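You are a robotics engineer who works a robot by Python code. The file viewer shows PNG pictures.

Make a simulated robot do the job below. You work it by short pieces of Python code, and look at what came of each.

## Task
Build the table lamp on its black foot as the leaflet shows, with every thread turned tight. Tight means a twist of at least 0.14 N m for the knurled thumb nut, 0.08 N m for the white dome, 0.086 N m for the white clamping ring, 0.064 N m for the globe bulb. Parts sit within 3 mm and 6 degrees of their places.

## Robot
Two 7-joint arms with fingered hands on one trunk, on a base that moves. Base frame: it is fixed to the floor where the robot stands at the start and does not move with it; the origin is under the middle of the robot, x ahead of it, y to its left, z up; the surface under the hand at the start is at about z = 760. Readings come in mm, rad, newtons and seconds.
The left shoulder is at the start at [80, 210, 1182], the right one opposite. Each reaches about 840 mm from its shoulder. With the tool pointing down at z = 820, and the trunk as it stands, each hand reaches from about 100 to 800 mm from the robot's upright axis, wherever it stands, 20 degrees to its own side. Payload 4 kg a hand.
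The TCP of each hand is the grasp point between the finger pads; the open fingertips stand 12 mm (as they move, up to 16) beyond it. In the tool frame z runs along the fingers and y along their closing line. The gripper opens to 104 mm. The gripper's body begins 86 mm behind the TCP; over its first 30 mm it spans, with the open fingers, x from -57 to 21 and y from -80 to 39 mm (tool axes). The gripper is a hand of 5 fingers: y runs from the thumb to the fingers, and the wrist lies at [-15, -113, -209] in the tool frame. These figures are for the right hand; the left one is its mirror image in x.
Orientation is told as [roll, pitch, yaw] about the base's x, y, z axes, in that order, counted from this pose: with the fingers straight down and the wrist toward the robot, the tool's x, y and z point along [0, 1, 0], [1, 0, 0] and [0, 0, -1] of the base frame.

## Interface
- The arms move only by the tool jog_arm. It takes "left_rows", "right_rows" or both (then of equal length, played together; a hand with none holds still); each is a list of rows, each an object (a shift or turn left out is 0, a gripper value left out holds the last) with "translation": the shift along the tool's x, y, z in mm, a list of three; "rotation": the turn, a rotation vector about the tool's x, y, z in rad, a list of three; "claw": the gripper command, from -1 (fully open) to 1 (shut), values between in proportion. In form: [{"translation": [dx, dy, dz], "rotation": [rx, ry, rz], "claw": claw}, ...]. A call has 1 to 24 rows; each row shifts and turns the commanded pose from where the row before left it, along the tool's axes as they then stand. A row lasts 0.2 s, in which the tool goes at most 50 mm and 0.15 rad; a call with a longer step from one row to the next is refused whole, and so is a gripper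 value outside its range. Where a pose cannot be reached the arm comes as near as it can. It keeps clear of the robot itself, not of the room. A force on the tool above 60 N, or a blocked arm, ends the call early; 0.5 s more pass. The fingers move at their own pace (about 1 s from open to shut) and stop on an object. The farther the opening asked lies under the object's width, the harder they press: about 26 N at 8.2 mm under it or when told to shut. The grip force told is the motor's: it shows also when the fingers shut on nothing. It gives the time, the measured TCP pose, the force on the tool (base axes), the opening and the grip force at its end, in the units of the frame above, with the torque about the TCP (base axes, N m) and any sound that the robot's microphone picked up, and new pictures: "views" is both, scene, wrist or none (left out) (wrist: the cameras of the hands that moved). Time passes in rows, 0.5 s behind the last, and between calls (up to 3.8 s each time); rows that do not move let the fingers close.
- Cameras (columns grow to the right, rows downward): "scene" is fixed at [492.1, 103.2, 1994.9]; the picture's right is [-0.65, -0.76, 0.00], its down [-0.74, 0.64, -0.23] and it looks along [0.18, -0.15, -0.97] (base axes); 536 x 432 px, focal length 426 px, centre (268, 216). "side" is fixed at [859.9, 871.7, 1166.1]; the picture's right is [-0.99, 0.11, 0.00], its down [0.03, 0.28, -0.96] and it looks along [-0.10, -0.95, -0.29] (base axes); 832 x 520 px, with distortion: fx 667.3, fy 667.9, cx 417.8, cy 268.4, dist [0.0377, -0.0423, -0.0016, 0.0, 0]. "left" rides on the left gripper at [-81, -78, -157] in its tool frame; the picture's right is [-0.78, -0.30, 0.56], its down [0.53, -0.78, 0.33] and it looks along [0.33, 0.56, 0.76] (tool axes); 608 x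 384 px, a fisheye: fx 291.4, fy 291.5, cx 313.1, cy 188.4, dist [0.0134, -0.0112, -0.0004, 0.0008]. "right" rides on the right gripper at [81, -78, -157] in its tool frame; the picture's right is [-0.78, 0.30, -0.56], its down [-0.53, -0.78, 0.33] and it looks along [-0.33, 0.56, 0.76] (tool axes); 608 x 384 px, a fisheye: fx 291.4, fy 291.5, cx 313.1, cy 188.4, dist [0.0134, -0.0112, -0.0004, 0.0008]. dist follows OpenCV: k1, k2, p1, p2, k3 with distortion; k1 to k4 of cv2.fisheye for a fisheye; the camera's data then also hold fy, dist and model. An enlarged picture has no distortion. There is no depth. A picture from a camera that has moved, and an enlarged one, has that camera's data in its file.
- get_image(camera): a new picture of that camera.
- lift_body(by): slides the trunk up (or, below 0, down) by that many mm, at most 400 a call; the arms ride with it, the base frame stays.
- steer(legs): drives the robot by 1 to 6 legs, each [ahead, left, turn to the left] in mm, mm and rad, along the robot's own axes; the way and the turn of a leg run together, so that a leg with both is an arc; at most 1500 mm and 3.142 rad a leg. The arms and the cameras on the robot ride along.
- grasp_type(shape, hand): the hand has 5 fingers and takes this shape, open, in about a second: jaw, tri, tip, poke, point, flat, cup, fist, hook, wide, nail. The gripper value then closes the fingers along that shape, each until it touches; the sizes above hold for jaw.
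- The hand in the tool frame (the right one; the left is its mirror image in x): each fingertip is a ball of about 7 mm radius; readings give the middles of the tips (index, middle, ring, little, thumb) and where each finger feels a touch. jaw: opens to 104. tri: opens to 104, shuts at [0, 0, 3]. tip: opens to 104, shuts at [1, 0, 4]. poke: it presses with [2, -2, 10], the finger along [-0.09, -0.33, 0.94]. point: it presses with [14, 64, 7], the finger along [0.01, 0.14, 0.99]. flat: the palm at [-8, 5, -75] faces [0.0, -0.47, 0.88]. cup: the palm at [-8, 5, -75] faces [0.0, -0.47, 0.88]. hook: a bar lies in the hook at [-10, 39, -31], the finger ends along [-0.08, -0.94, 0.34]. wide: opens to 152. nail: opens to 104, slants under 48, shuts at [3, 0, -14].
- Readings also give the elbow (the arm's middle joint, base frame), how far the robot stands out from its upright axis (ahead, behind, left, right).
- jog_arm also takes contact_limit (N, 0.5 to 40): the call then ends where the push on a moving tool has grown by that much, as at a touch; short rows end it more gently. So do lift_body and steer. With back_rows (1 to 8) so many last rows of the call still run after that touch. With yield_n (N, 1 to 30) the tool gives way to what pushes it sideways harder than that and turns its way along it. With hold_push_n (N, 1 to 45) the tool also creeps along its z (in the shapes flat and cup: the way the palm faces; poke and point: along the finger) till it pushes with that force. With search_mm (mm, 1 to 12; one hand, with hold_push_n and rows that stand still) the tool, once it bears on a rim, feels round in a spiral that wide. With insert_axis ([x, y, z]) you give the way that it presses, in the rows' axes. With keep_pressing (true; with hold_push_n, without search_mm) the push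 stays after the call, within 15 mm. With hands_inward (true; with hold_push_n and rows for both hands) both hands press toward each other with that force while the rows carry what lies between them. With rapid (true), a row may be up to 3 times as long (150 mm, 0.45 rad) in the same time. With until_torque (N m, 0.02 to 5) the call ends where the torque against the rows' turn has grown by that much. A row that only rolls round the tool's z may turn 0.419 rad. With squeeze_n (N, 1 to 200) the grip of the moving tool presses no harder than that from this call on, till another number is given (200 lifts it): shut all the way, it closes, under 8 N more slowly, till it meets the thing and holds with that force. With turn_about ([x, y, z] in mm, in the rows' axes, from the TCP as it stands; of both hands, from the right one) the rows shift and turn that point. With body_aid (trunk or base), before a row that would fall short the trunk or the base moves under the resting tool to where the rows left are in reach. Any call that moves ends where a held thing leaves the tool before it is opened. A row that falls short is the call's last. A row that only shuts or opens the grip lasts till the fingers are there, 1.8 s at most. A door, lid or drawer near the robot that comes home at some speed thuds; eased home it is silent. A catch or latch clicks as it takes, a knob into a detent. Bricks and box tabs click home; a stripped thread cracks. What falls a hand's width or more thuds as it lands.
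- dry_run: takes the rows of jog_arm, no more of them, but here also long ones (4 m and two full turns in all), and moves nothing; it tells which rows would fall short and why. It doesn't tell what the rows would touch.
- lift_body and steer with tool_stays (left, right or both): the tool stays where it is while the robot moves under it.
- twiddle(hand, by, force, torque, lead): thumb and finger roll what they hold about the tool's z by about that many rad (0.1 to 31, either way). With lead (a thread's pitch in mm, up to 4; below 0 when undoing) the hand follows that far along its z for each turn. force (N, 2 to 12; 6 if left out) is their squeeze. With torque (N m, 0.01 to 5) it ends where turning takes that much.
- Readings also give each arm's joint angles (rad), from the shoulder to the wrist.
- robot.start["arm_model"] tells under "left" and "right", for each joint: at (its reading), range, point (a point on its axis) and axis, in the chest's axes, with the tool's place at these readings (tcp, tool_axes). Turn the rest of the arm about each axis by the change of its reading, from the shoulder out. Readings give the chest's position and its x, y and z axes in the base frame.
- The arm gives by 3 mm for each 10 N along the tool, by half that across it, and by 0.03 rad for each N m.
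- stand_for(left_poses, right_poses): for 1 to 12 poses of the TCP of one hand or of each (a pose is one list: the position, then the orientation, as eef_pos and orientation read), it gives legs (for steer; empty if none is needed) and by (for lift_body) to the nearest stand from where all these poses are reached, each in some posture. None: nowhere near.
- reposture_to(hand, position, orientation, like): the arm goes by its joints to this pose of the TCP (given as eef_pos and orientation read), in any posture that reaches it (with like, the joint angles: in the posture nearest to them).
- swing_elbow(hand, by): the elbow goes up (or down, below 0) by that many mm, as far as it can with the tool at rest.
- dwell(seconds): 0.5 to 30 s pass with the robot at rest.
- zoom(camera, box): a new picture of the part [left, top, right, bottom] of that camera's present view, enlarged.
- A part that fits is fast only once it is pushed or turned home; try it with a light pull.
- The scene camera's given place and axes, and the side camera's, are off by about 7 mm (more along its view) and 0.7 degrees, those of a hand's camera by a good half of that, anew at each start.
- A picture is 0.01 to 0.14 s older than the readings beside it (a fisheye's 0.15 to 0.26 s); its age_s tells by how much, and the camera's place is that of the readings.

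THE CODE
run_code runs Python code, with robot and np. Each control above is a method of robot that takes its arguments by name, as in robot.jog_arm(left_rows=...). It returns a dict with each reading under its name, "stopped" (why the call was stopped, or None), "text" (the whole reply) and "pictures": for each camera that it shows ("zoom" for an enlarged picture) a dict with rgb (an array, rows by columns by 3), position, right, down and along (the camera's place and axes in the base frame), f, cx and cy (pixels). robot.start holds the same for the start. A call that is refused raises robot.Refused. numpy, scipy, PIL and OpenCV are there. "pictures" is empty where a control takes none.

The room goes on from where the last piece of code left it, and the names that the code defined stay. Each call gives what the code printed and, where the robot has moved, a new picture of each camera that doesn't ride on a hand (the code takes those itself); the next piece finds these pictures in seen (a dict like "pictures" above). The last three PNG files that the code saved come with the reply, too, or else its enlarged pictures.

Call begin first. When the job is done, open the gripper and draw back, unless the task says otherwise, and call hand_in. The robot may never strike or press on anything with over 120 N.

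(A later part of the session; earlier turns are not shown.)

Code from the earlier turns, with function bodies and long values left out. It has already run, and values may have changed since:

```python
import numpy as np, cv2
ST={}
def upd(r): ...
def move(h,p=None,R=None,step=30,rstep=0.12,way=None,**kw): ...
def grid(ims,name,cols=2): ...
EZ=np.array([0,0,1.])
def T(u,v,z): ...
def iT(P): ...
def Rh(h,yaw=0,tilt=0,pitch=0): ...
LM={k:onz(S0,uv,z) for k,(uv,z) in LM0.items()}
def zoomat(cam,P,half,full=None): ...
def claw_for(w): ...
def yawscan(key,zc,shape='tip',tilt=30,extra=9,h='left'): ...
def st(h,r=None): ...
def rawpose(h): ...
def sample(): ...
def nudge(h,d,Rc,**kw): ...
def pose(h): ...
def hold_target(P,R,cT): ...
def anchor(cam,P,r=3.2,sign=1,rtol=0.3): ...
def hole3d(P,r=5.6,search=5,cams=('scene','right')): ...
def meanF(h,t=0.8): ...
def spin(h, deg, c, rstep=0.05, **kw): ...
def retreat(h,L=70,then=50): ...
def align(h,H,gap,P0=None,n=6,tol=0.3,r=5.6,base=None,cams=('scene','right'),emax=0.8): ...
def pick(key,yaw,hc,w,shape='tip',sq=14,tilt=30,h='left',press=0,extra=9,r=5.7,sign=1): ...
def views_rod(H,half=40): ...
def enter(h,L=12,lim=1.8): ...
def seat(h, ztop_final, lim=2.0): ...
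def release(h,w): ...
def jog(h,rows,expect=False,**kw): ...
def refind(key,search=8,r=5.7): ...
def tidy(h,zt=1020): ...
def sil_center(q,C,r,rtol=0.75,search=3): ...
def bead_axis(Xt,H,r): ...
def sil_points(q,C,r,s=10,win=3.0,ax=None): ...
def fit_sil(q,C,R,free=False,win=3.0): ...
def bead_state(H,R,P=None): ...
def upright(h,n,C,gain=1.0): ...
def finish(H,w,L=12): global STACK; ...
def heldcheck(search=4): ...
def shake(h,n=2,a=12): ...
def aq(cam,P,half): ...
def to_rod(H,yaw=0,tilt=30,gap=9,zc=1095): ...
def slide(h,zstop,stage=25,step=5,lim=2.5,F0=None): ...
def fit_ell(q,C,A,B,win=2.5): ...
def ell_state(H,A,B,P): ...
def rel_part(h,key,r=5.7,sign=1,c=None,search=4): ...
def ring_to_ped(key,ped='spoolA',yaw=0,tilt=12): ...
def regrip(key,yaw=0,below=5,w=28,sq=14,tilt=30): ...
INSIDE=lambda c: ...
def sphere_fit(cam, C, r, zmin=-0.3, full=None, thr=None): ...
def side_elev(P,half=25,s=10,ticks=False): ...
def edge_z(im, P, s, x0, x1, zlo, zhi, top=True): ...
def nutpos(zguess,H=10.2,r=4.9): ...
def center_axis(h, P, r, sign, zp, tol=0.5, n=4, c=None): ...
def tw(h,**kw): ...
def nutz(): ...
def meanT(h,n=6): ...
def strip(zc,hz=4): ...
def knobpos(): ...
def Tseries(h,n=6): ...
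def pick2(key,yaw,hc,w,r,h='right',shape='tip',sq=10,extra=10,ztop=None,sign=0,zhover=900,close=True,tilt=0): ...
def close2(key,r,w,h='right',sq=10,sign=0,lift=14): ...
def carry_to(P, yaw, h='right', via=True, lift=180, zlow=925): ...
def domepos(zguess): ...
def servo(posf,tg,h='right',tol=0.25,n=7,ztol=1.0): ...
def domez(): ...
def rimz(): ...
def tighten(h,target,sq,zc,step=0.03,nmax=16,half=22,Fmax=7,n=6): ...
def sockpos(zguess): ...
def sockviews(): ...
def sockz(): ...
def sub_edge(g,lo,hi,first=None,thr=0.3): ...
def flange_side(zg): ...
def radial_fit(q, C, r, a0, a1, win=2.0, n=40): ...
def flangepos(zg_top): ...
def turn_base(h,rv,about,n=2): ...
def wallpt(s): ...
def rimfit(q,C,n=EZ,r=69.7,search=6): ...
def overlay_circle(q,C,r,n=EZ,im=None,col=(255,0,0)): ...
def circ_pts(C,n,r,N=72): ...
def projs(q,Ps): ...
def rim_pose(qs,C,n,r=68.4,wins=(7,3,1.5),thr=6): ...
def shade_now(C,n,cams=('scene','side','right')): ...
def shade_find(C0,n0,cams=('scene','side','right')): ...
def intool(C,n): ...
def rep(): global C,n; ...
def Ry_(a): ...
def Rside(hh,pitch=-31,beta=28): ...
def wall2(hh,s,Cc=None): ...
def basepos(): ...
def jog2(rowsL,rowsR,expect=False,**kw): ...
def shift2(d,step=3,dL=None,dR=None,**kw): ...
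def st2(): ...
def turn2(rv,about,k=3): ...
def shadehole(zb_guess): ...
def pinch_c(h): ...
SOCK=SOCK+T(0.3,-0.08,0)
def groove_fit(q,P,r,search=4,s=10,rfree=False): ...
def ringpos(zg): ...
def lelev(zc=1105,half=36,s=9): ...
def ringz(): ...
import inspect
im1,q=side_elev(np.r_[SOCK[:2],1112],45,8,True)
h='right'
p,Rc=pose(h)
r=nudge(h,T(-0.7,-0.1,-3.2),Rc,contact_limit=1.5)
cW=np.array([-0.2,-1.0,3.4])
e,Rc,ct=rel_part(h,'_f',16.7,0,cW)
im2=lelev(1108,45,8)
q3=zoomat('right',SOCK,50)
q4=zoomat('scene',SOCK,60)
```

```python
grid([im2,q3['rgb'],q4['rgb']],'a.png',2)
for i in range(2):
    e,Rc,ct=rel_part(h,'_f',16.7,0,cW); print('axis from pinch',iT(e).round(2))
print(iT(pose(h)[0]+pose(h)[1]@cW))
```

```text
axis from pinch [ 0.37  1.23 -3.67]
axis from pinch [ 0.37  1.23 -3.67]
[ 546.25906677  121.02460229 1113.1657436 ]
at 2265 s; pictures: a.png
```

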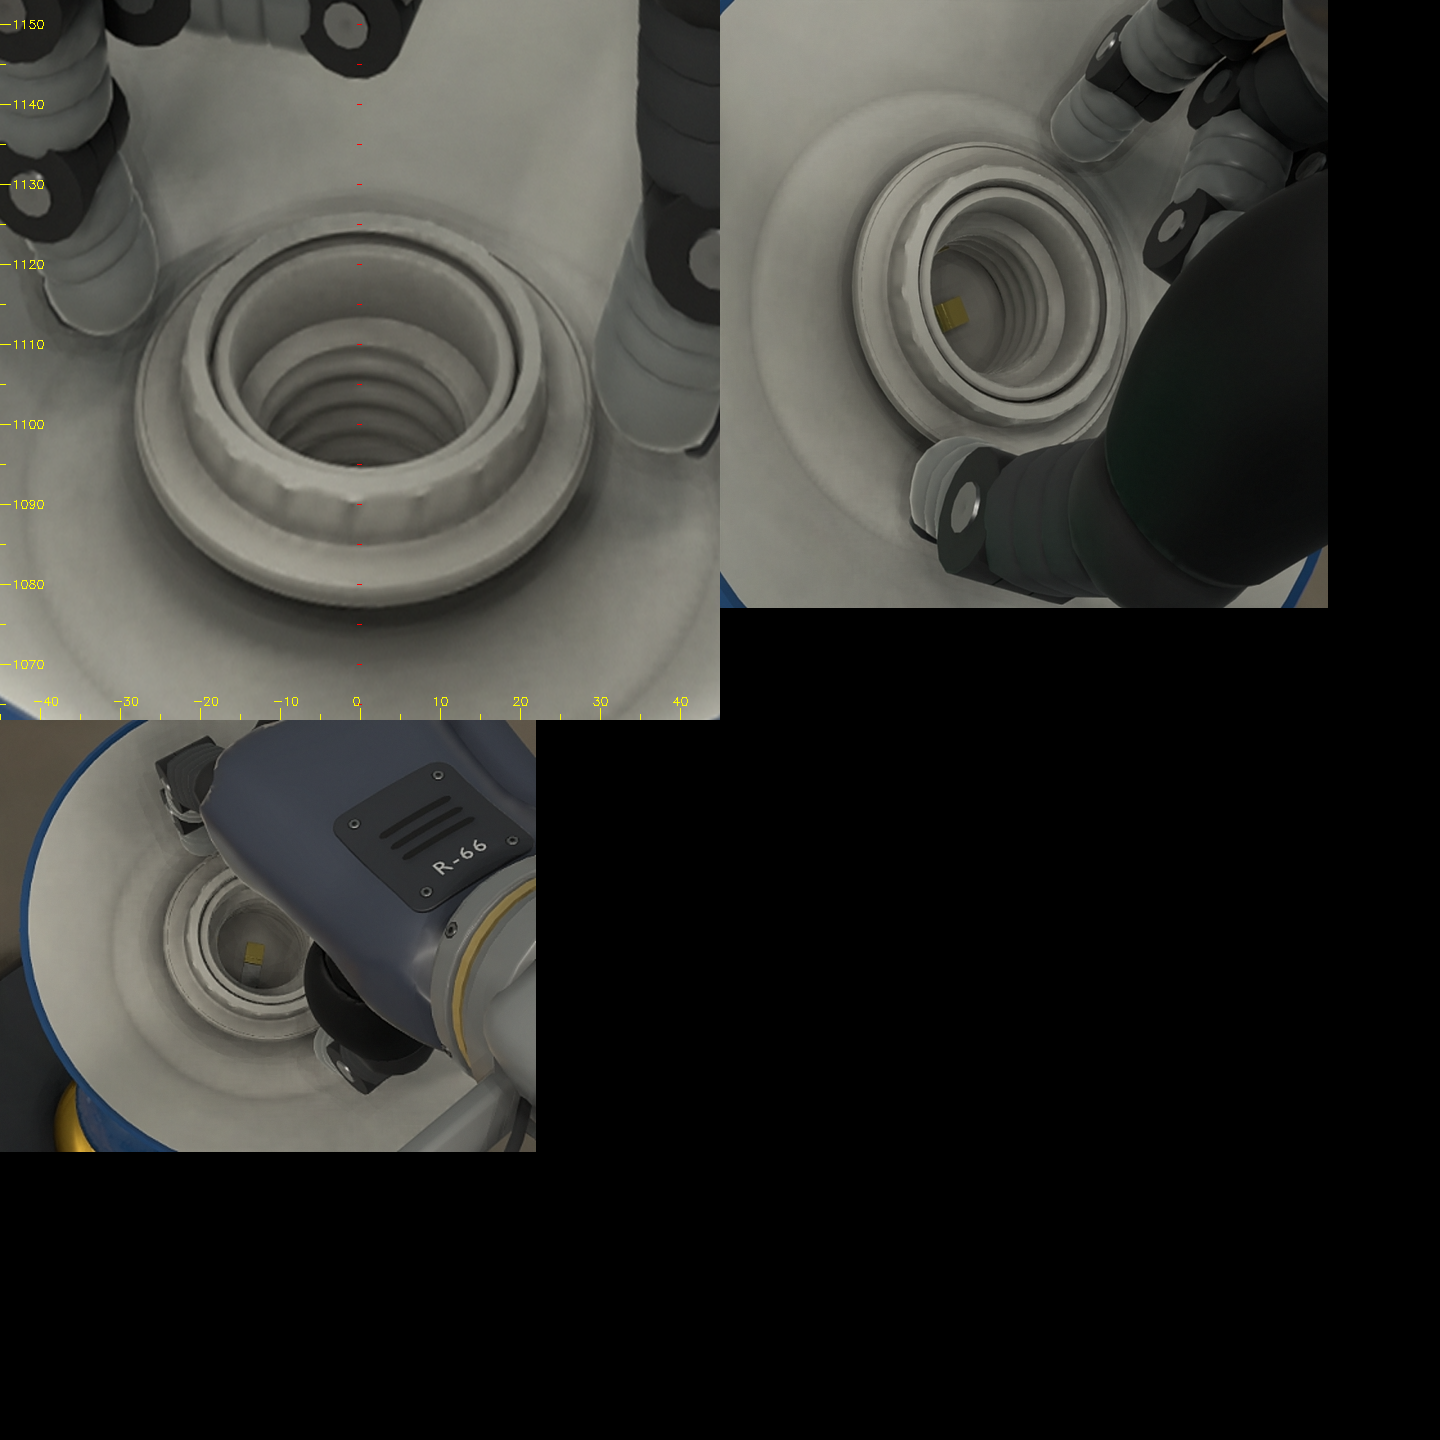

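```python
p,Rc=pose(h); r=nudge(h,T(0.8,0.7,-1.2),Rc,contact_limit=1.5); st(h,r)
r=jog(h,[{'claw':1}]+[{}]*4,squeeze_n=3); st(h,r)
e,Rc,ct=rel_part(h,'_f',16.7,0,cW); print('axis from pinch',iT(e).round(2), 'in tool',ct.round(2))
print(meanT(h,4)); print(ringz()[0])
im2=lelev(1108,45,8); q3=zoomat('right',SOCK,50)
grid([im2,q3['rgb']],'a.png',2)
```

```text
right pos [ 547.7 -126.9 1115.9] ori [ 0.002 -0.004 -0.183] F [-0.1, 0.0, -0.4] T [-0.02, -0.02, -0.04] open 54.7 gf 0.0
   tips [-0.2, 34.1, 3.7] [-8.8, -3.7, -46.9] [-0.2, -36.2, 3.1] touch None meanF None
right pos [ 547.8 -126.6 1116.1] ori [ 0.002 -0.004 -0.181] F [0.2, -1.0, 0.9] T [0.0, 0.0, 0.02] open 40.3 gf 2.8
   tips [0.9, 26.2, 4.4] [-8.1, -4.5, -52.1] [0.1, -28.3, 3.2] touch [[-0.5, 21.7, 5.3], None, None, None, [-0.7, -22.6, 5.8]] meanF [0.55, -0.01, 0.74]
axis from pinch [ 0.07 -0.13 -3.28] in tool [-0.35 -0.97  6.68]
(array([ 0.0125, -0.0075,  0.0075]), array([0.4, 0.5, 1.1]), array([0.02277608, 0.0147902 , 0.01089725]))
(np.float64(10.568736321984359), np.float64(1103.3999999999905))
at 2269 s; pictures: scene, side, a.png
```

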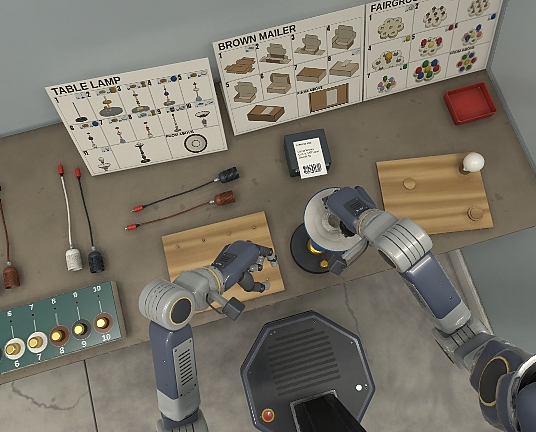

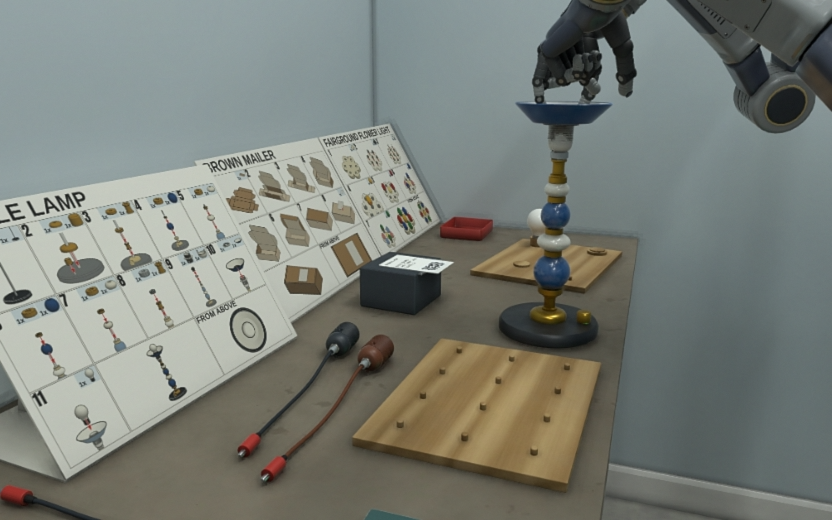

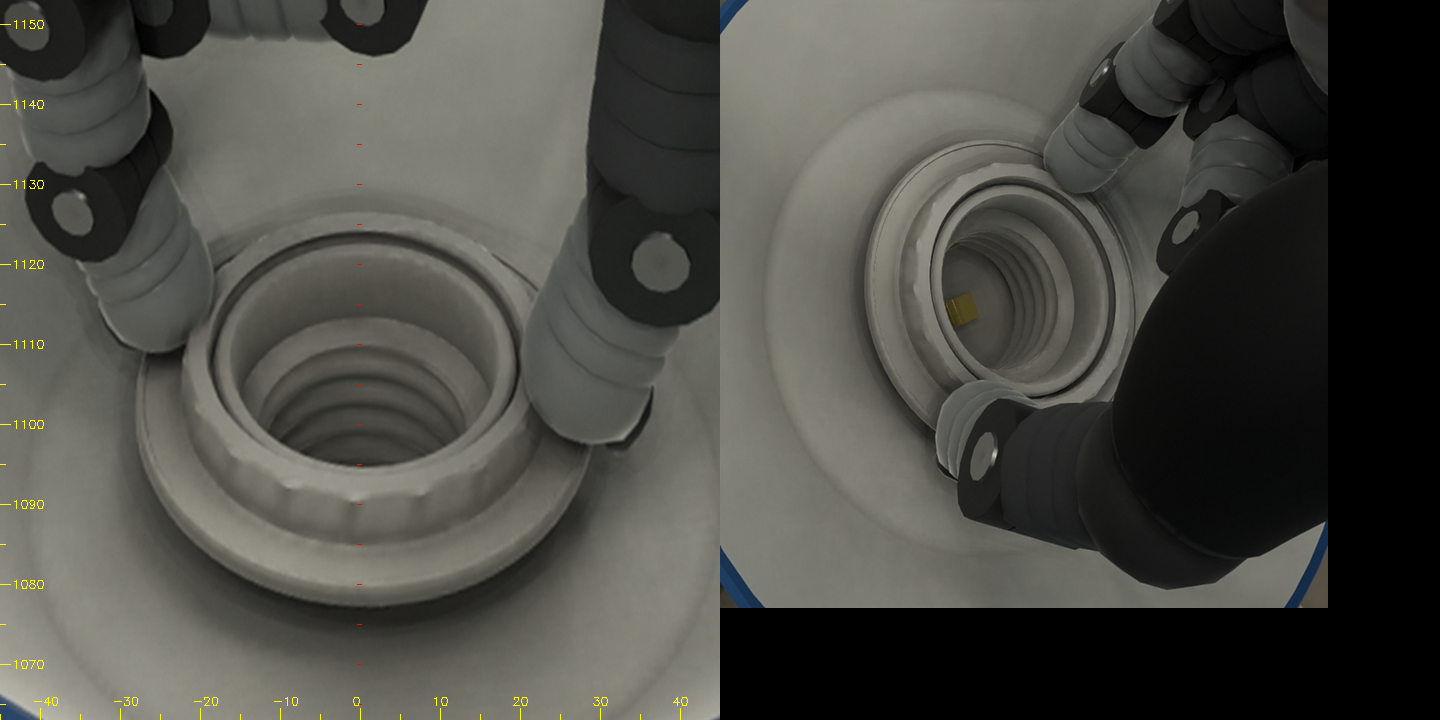

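```python
p,Rc=pose(h); r=nudge(h,T(0,0,-0.8),Rc); st(h,r)
r=tw(h,by=3.0,force=5,torque=0.06,lead=2.5)
print(meanT(h,3)); print(ringz()[0])
im2=lelev(1108,45,8); q3=zoomat('right',SOCK,50)
grid([im2,q3['rgb']],'a.png',2)
```

```text
right pos [ 547.7 -126.7 1115.5] ori [ 0.002 -0.006 -0.181] F [0.7, 0.1, 2.5] T [0.02, 0.02, 0.0] open 40.2 gf 3.0
   tips [0.9, 26.2, 4.4] [-8.1, -4.5, -52.1] [0.1, -28.3, 3.2] touch [[-0.8, 22.2, 6.1], None, None, None, [-0.2, -23.7, 6.4]] meanF None
time: 2281.8 | fingers rolled: 2.985 | strokes: 6 | stopped: None
right pos [ 548.2 -127.  1114.3] ori [ 0.002 -0.004 -0.183] F [0.1, -0.3, 0.2] T [0.02, -0.03, -0.01] open 45.0 gf 0.1
   tips [8.6, 30.0, 3.9] [-9.2, -2.4, -45.3] [-8.7, -30.8, 3.0] touch None meanF None
(array([-0.00666667, -0.01666667, -0.01      ]), array([ 0.03333333,  0.56666667, -0.23333333]), array([0.01247219, 0.00942809, 0.00816497]))
(np.float64(15.576081509616746), np.float64(1101.3999999999924))
at 2283 s; pictures: scene, side, a.png
```

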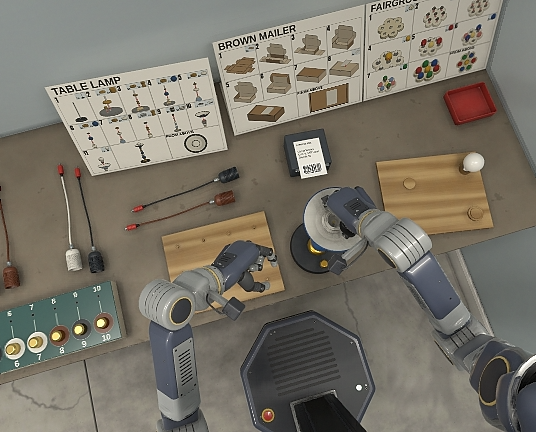

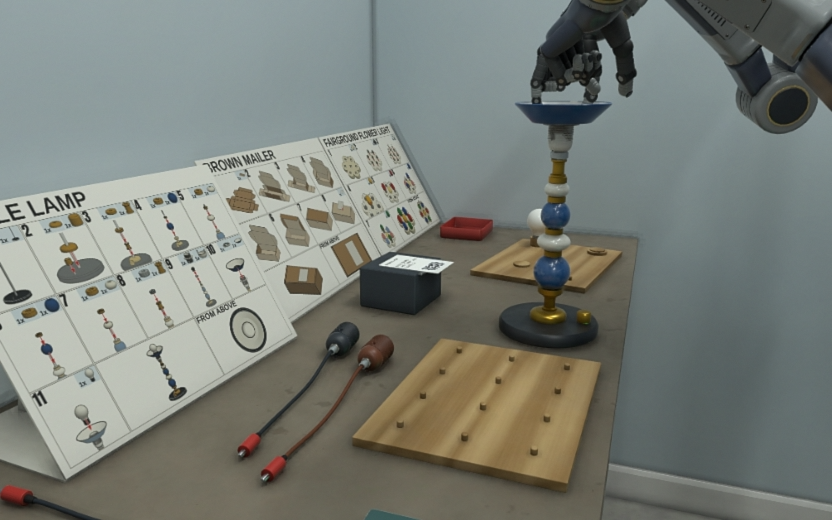

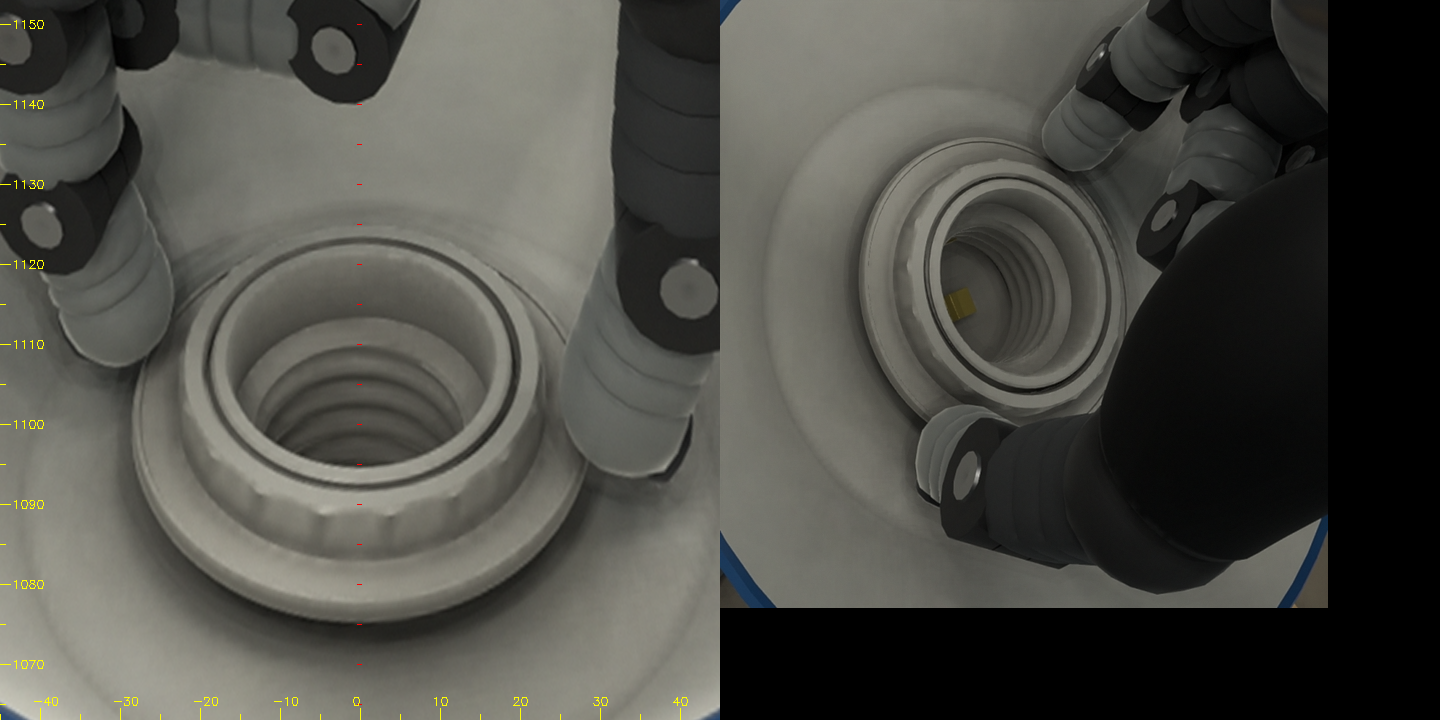

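```python
def gap():
    z=ringz()[0][1]; tz=rawpose(h)[0][2]; print('ring bottom %.1f  TCP %.1f  diff %.1f'%(z,ST['right_eef_pos'][2],ST['right_eef_pos'][2]-z)); return z,ST['right_eef_pos'][2]-z
for i in range(2):
    z,g=gap()
    if g>12.6: p,Rc=pose(h); nudge(h,-(g-12.2)*EZ,Rc)
    r=tw(h,by=3.5,force=5,torque=0.06,lead=3.2)
    if r['stopped']: break
gap()
im2=lelev(1105,45,8); q3=zoomat('right',SOCK,50)
grid([im2,q3['rgb']],'a.png',2)
```

```text
ring bottom 1101.4  TCP 1114.3  diff 12.9
time: 2300.0 | fingers rolled: 3.473 | strokes: 7 | stopped: None
right pos [ 547.1 -125.1 1112. ] ori [ 0.002 -0.004 -0.183] F [-0.4, 0.6, 0.1] T [0.01, 0.0, -0.01] open 41.4 gf 0.2
   tips [8.7, 30.8, 4.2] [-7.7, -3.0, -45.3] [-9.1, -31.8, 4.3] touch [None, None, None, None, [-8.1, -27.7, 9.2]] meanF [0.28, -0.21, 0.99]
ring bottom 1099.8  TCP 1112.0  diff 12.2
time: 2317.0 | fingers rolled: 3.491 | strokes: 7 | stopped: None
right pos [ 548.1 -124.9 1108.7] ori [ 0.002 -0.004 -0.183] F [-0.2, -0.8, 0.0] T [0.0, -0.03, -0.03] open 40.3 gf 0.1
   tips [10.0, 30.0, 3.6] [-8.4, -2.4, -46.1] [-9.3, -30.3, 3.8] touch None meanF [1.04, -0.29, 1.08]
ring bottom 1098.0  TCP 1108.7  diff 10.7
at 2317 s; pictures: scene, side, a.png
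```

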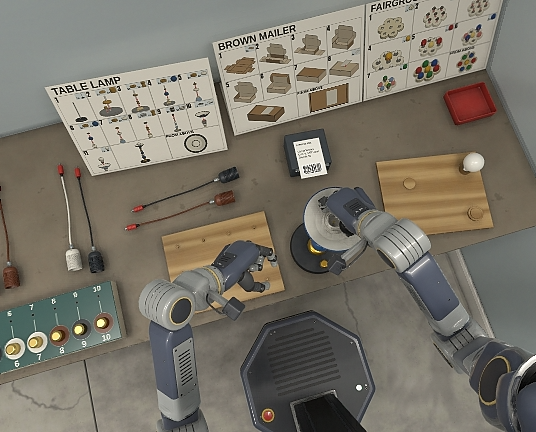

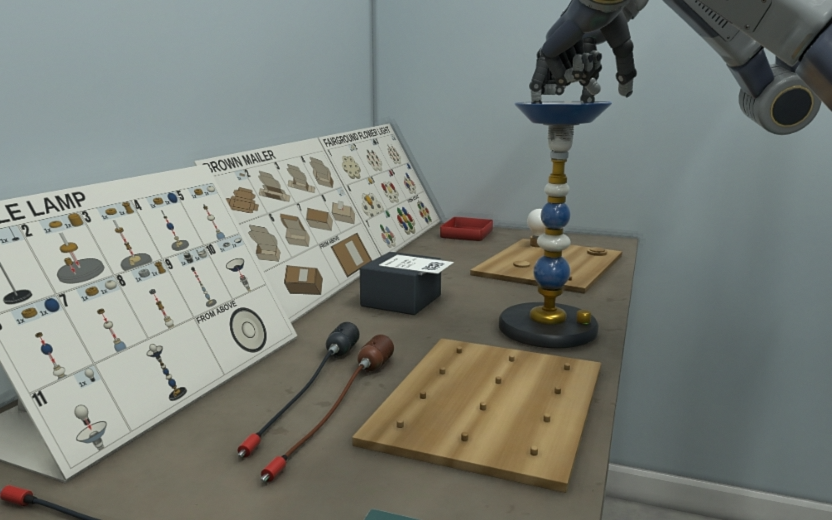

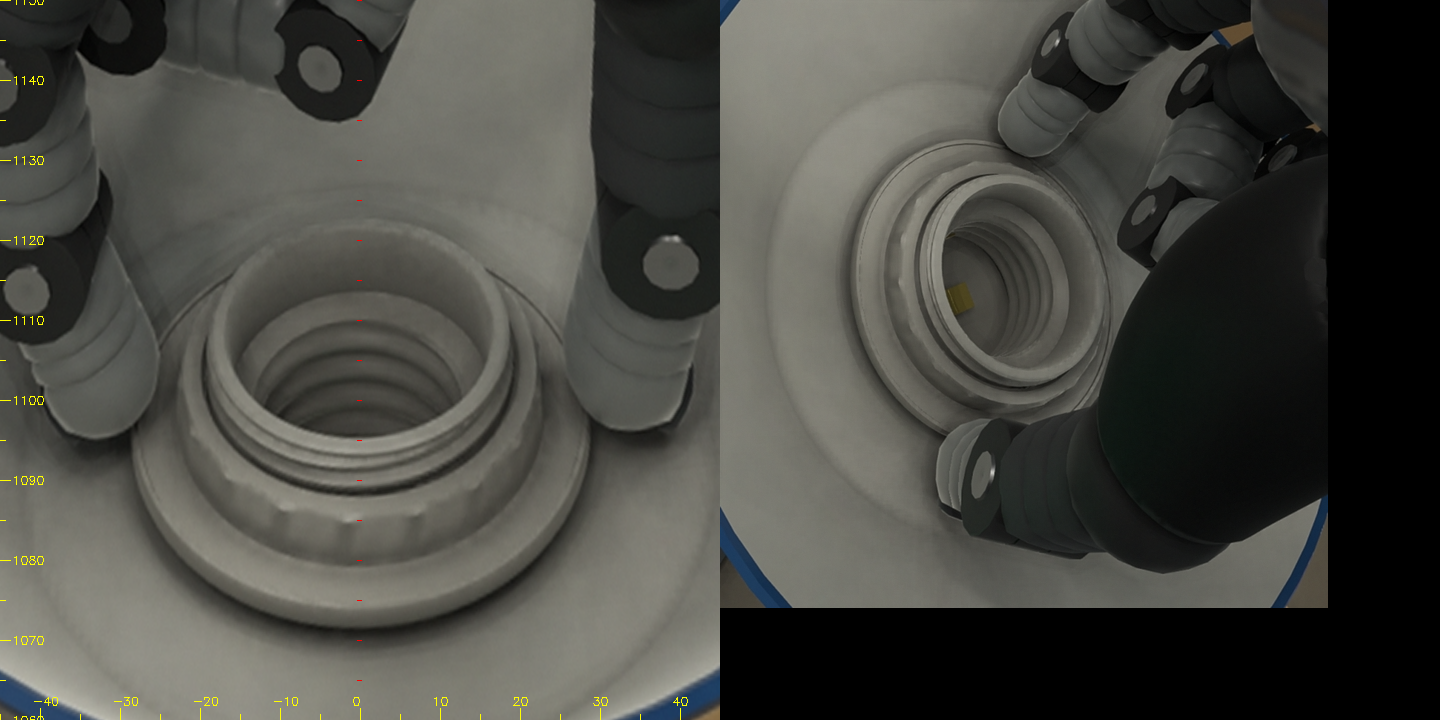

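```python
p,Rc=pose(h); nudge(h,1.2*EZ,Rc)
gap()
r=tw(h,by=3.5,force=5,torque=0.06,lead=2.6)
gap()
im2=lelev(1105,45,8); q3=zoomat('right',SOCK,50)
im1,q=side_elev(np.r_[SOCK[:2],1085],45,8,True)
grid([im2,q3['rgb'],im1],'a.png',2)
```

```text
ring bottom 1098.0  TCP 1109.6  diff 11.6
time: 2336.4 | fingers rolled: 3.456 | strokes: 8 | stopped: None
right pos [ 547.3 -126.2 1109.4] ori [ 0.002 -0.004 -0.183] F [-0.4, -0.8, 0.0] T [0.02, 0.04, 0.01] open 41.4 gf 0.1
   tips [9.2, 29.9, 3.6] [-7.7, -2.4, -44.9] [-10.7, -30.5, 2.4] touch None meanF [0.29, 0.25, 0.91]
ring bottom 1095.4  TCP 1109.4  diff 14.0
at 2337 s; pictures: scene, side, a.png
```

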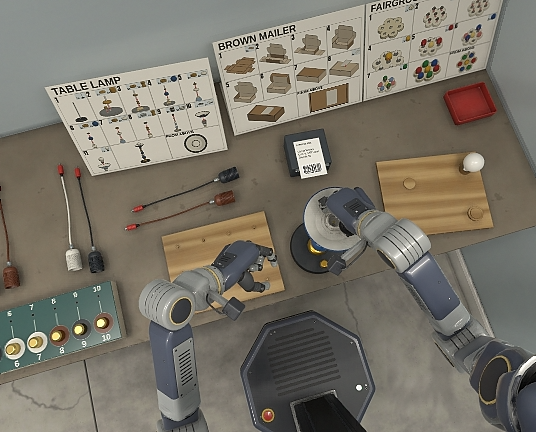

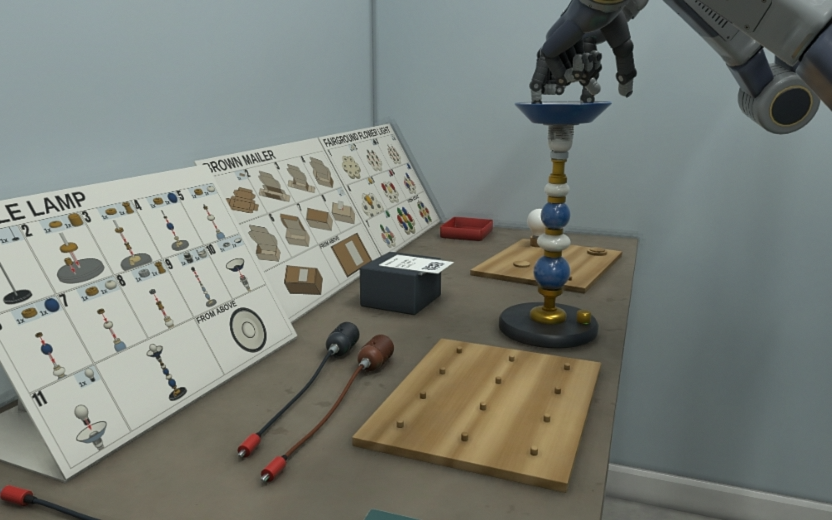

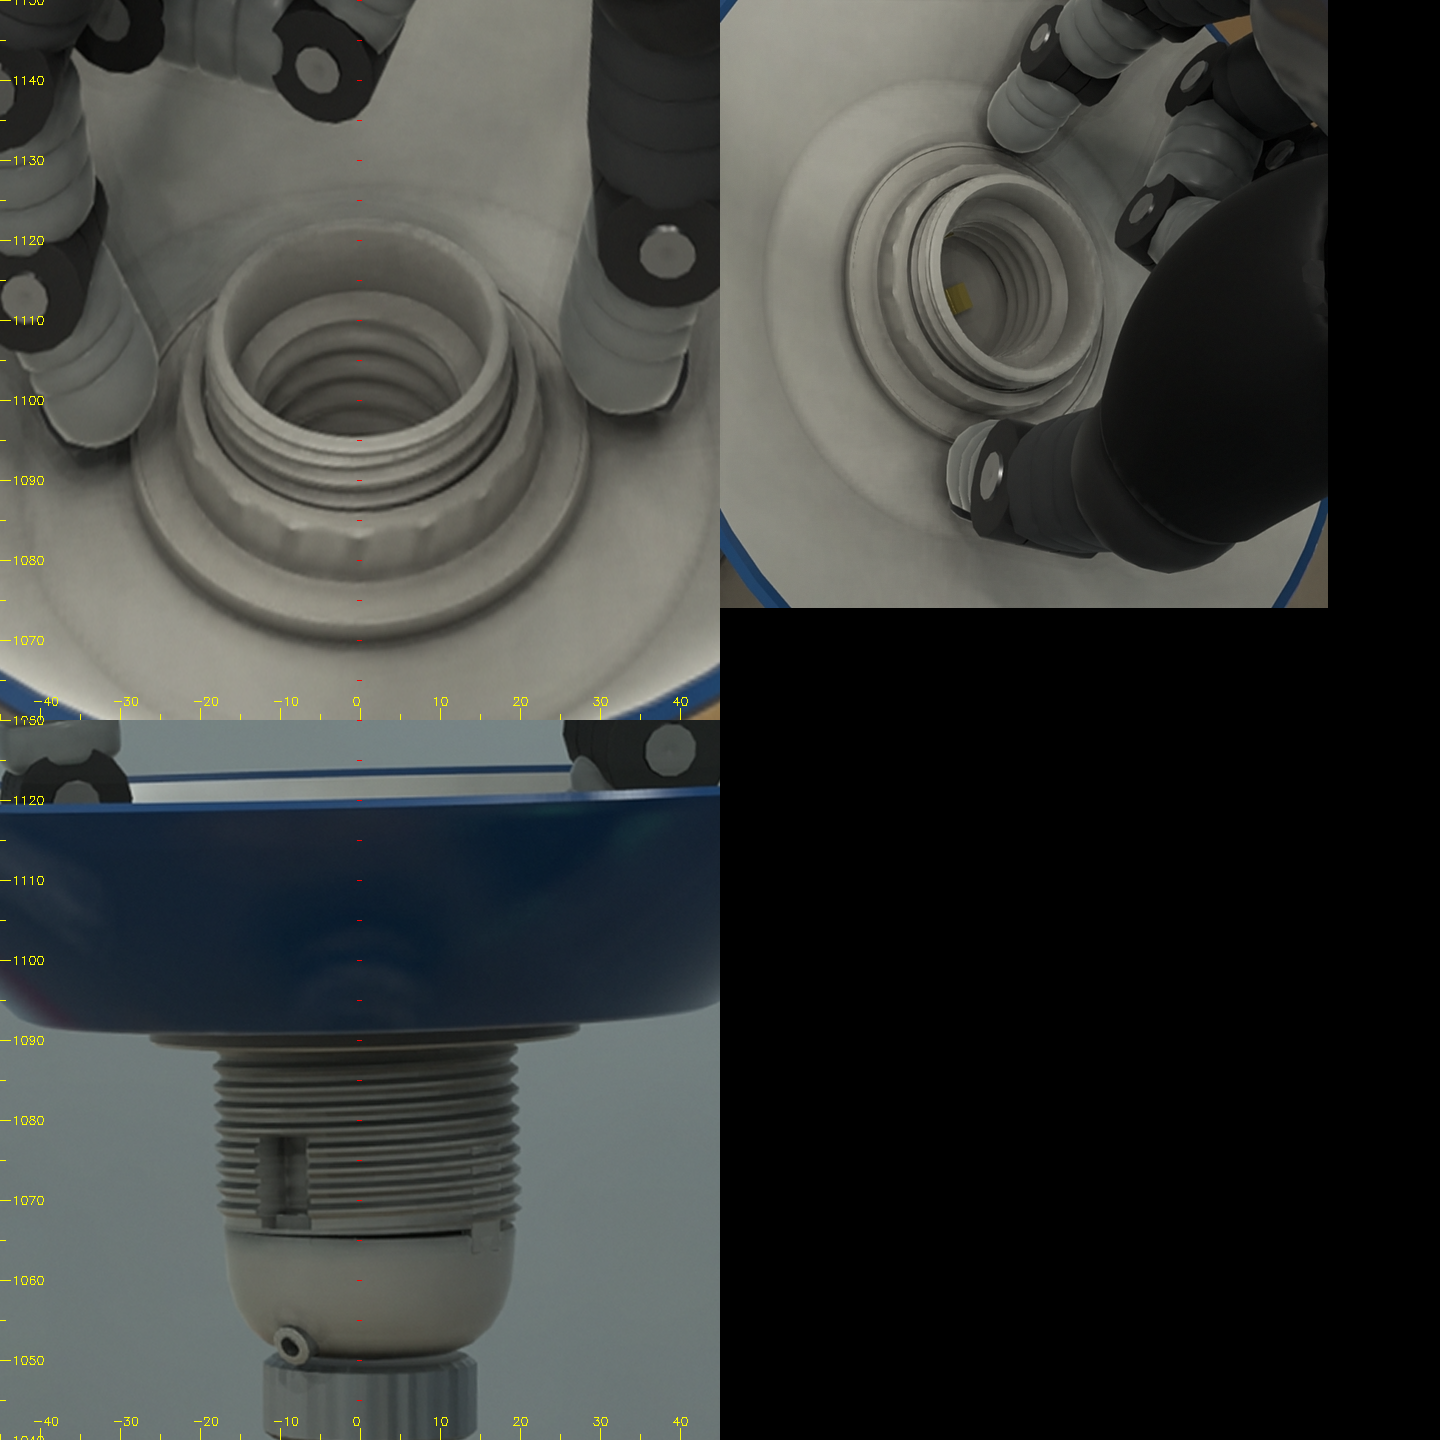

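```python
im1,q=side_elev(np.r_[SOCK[:2],1068],25,16,True)
im3,q=side_elev(np.r_[SOCK[:2],1085],80,5,True)
grid([im1,im3],'a.png',2)
import glob,os
print(sorted(glob.glob('*.png')))
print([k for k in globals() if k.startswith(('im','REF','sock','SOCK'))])
```

```text
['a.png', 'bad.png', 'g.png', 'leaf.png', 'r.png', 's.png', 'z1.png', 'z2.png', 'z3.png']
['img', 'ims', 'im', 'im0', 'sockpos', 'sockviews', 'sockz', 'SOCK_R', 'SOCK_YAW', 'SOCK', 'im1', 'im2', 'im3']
at 2337 s; pictures: a.png
```

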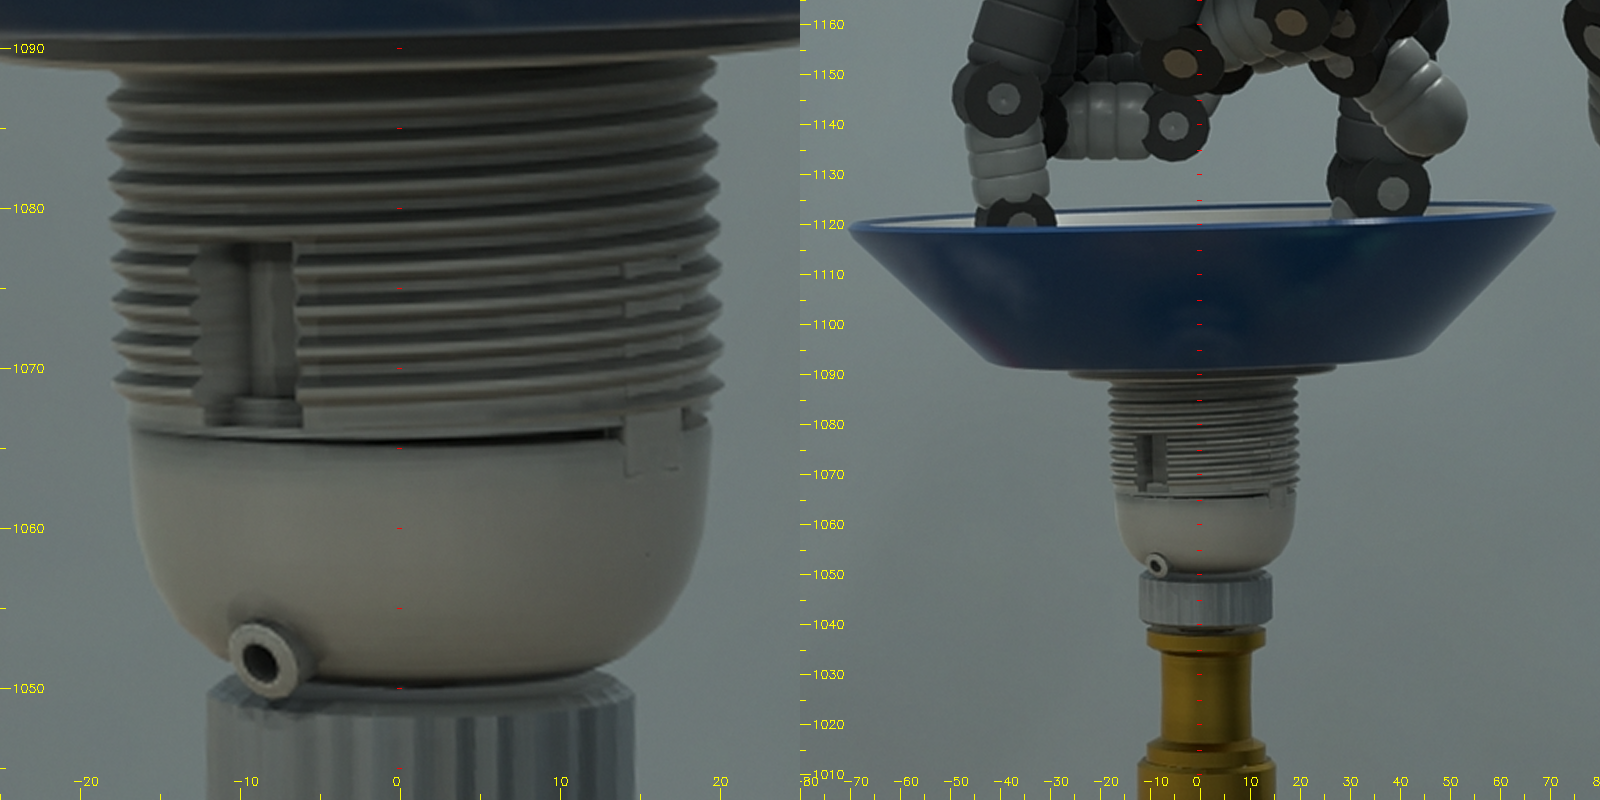

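```python
print(meanT(h,4))
jog(h,[{'claw':claw_for(54)}],squeeze_n=200)
p,Rc=pose(h); move(h,p+8*EZ,step=2); st(h)
im1,q=side_elev(np.r_[SOCK[:2],1068],25,16,True)
im3,q=side_elev(np.r_[SOCK[:2],1085],80,5,True)
grid([im1,im3],'a.png',2); gap()
```

```text
(array([0.    , 0.0225, 0.0025]), array([-0.15 ,  0.025, -0.2  ]), array([0.01414214, 0.0147902 , 0.00829156]))
right pos [ 547.7 -126.3 1118.9] ori [ 0.002 -0.004 -0.183] F [0.5, -0.2, 0.3] T [0.0, -0.01, 0.02] open 53.3 gf 0.0
   tips [-1.1, 34.1, 4.4] [-8.5, -4.2, -46.9] [-0.2, -35.0, 2.6] touch None meanF None
ring bottom 1098.3  TCP 1118.9  diff 20.6
at 2340 s; pictures: scene, side, a.png
```

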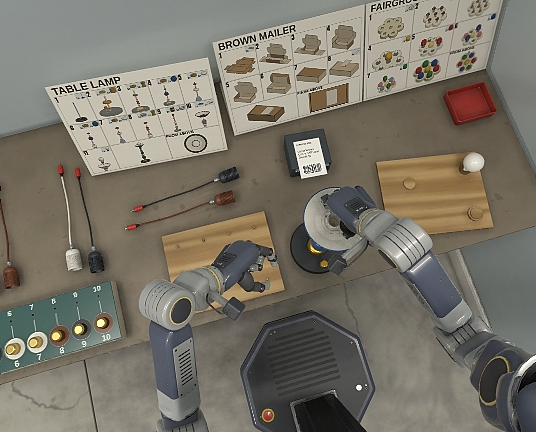

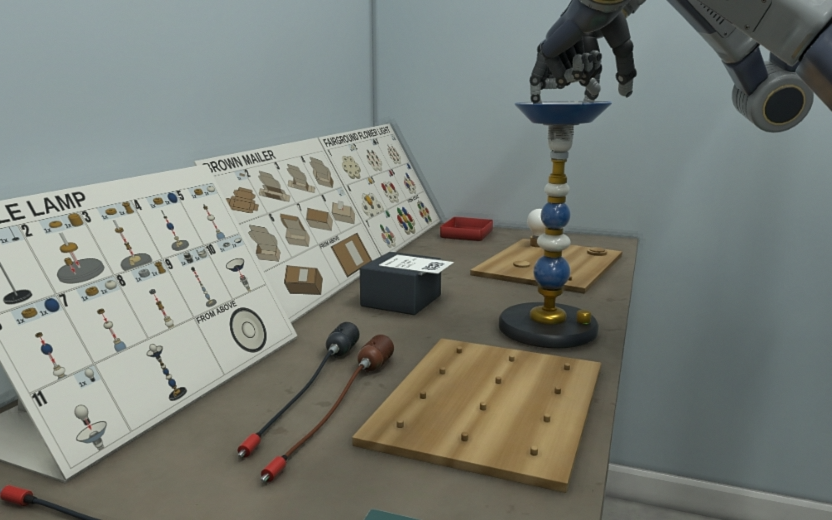

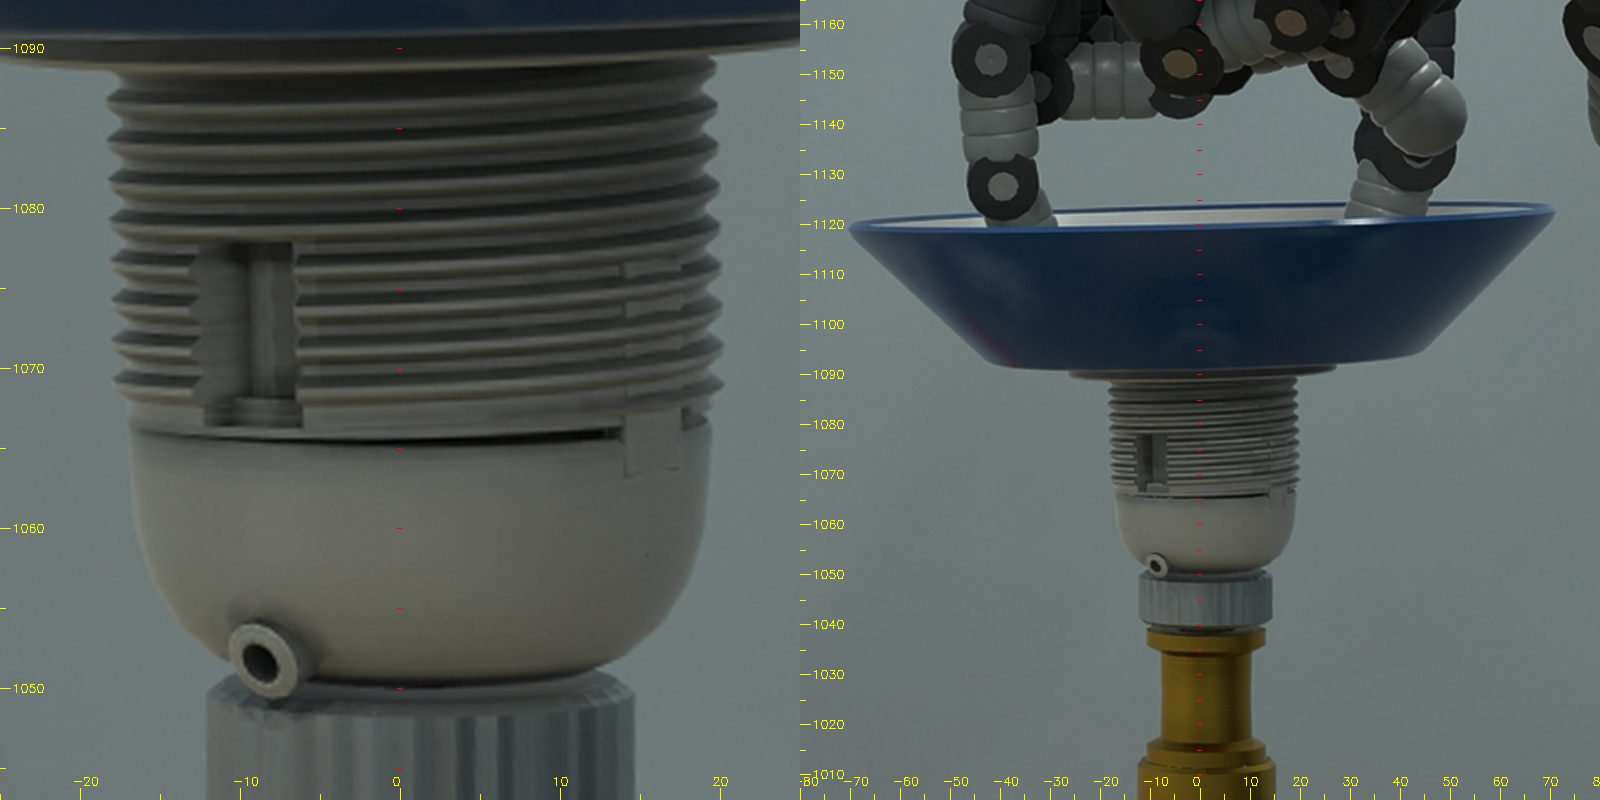

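```python
R=Rh(h,50,0); p,Rc=pose(h); pc=p+Rc@cW
move(h,pc-R@cW,R,step=5,rstep=0.08)
center_axis(h,SOCK,16.7,0,1110,tol=0.6,n=3,c=cW)
jog(h,[{'claw':claw_for(50)}],squeeze_n=200)
p,Rc=pose(h); r=nudge(h,(1108.3-ST['right_eef_pos'][2])*EZ,Rc,contact_limit=1.5,expect=True); st(h,r)
e,Rc,ct=rel_part(h,'_f',16.7,0,cW); print('axis from pinch',iT(e).round(2), 'in tool',ct.round(2))
im2=lelev(1105,45,8); q3=zoomat('right',SOCK,50)
grid([im2,q3['rgb']],'a.png',2)
```

```text
axis err uv [ 1.29 -0.12] pinch z 1114.7
  axis err uv [-1.13 -0.97] pinch z 1109.6
  axis err uv [-0.41 -0.07] pinch z 1109.0
right pos [ 546.6 -127.  1108.3] ori [0.003 0.002 0.429] F [-1.0, 0.3, -0.3] T [-0.02, 0.02, -0.01] open 49.3 gf 0.0
   tips [-0.7, 32.3, 3.7] [-7.9, -3.5, -47.1] [-0.6, -32.6, 3.2] touch [None, None, None, None, [2.5, -36.9, 11.7]] meanF None
axis from pinch [1.15 0.67 4.93] in tool [-0.63  0.26 -1.53]
at 2345 s; pictures: scene, side, a.png
```

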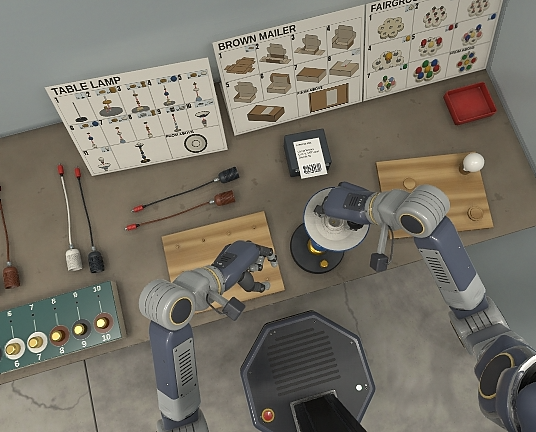

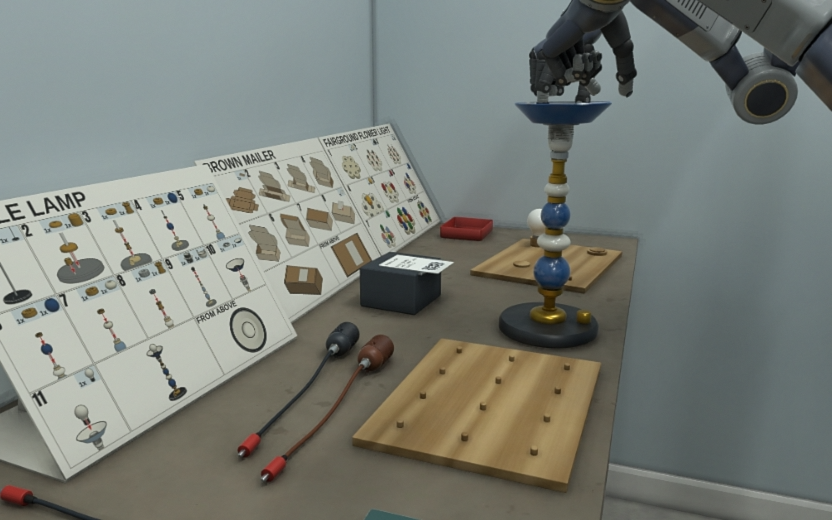

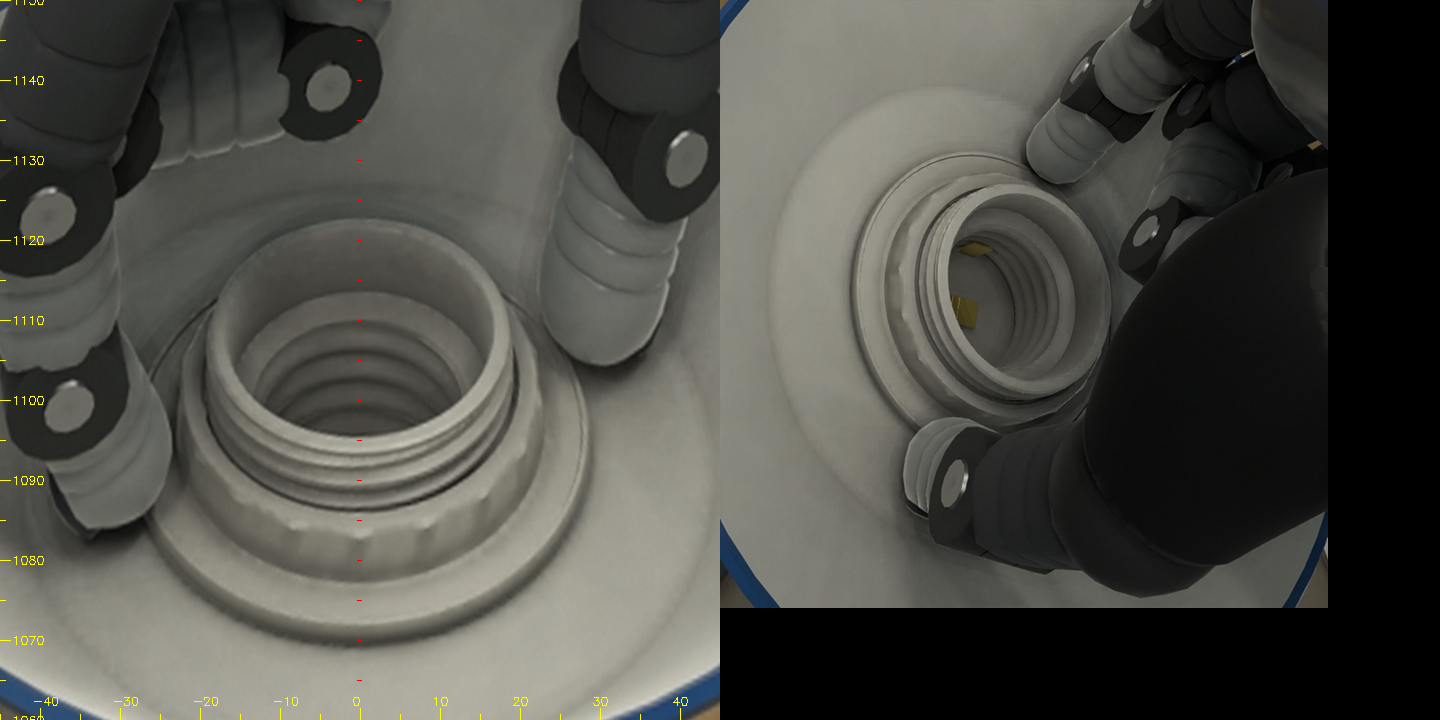

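```python
p,Rc=pose(h); r=nudge(h,T(0.8,0.5,0.4),Rc); st(h,r)
r=jog(h,[{'claw':1}]+[{}]*3,squeeze_n=3); st(h,r)
r=jog(h,[{'claw':1}]+[{}]*4,squeeze_n=6); st(h,r)
def lstrip():
    im=lelev(1085,26,14); m=im.shape[0]; return im[m//2-60:m//2+110]
def ring_steps(n,step,target):
    strips=[lstrip()]; s=Tseries(h,4); print('start',s,s.mean().round(3)); ang=0
    for i in range(n):
        rr=jog(h,[{'rotation':[0,0,step/2]}]*2,until_torque=target,expect=True,turn_about=[float(x) for x in cW]); ang+=step
        s=Tseries(h,5); strips.append(lstrip()); F=np.array(ST[h+'_ft_force'])
        print('%.2f'%ang,s,'mean %.3f'%s.mean(),'F',iT(F).round(1),'open',ST[h+'_opening'],[None if t is None else t for t in (ST.get(h+'_touch') or [None]*5)][::4])
        if s.mean()>=target or rr['stopped'] or np.linalg.norm(F)>6: break
    return strips
strips=ring_steps(5,0.1,0.1)
grid(strips,'a.png',2)
```

```text
right pos [ 547.1 -126.8 1108.6] ori [0.001 0.002 0.429] F [-0.5, -0.1, -0.2] T [-0.01, 0.02, 0.01] open 49.4 gf 0.1
   tips [-0.7, 32.3, 3.7] [-7.9, -3.5, -47.1] [-0.6, -32.6, 3.2] touch None meanF None
right pos [ 548.1 -126.7 1108.3] ori [0.001 0.    0.429] F [-0.5, 0.7, 0.4] T [0.02, -0.01, -0.02] open 40.6 gf 3.2
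   tips [-0.4, 26.4, 3.6] [-8.9, -4.7, -51.4] [0.2, -29.0, 2.9] touch [[0.8, 22.2, 6.2], None, None, None, [-1.0, -22.4, 4.5]] meanF [-0.16, -0.11, 0.37]
right pos [ 548.1 -126.8 1108.7] ori [0.001 0.    0.428] F [0.0, -0.3, 2.6] T [0.0, 0.03, -0.02] open 39.1 gf 5.2
   tips [-0.4, 26.4, 3.6] [-8.6, -2.5, -57.2] [-0.4, -27.7, 2.4] touch [[0.6, 22.9, 6.5], None, None, None, [0.1, -23.5, 5.6]] meanF [-0.22, 0.19, 1.79]
start [-0.02 -0.03  0.   -0.03] -0.02
0.10 [0.07 0.11 0.11 0.08 0.09] mean 0.092 F [-0.7 -0.7  2.1] open 37.3 [[0.9, 22.4, 6.9], [-1.0, -23.0, 7.0]]
0.20 [0.09 0.06 0.12 0.1  0.15] mean 0.104 F [-1.  -0.7  3.9] open 36.8 [[0.5, 21.2, 6.7], [0.7, -22.7, 5.5]]
at 2356 s; pictures: scene, side, a.png
```

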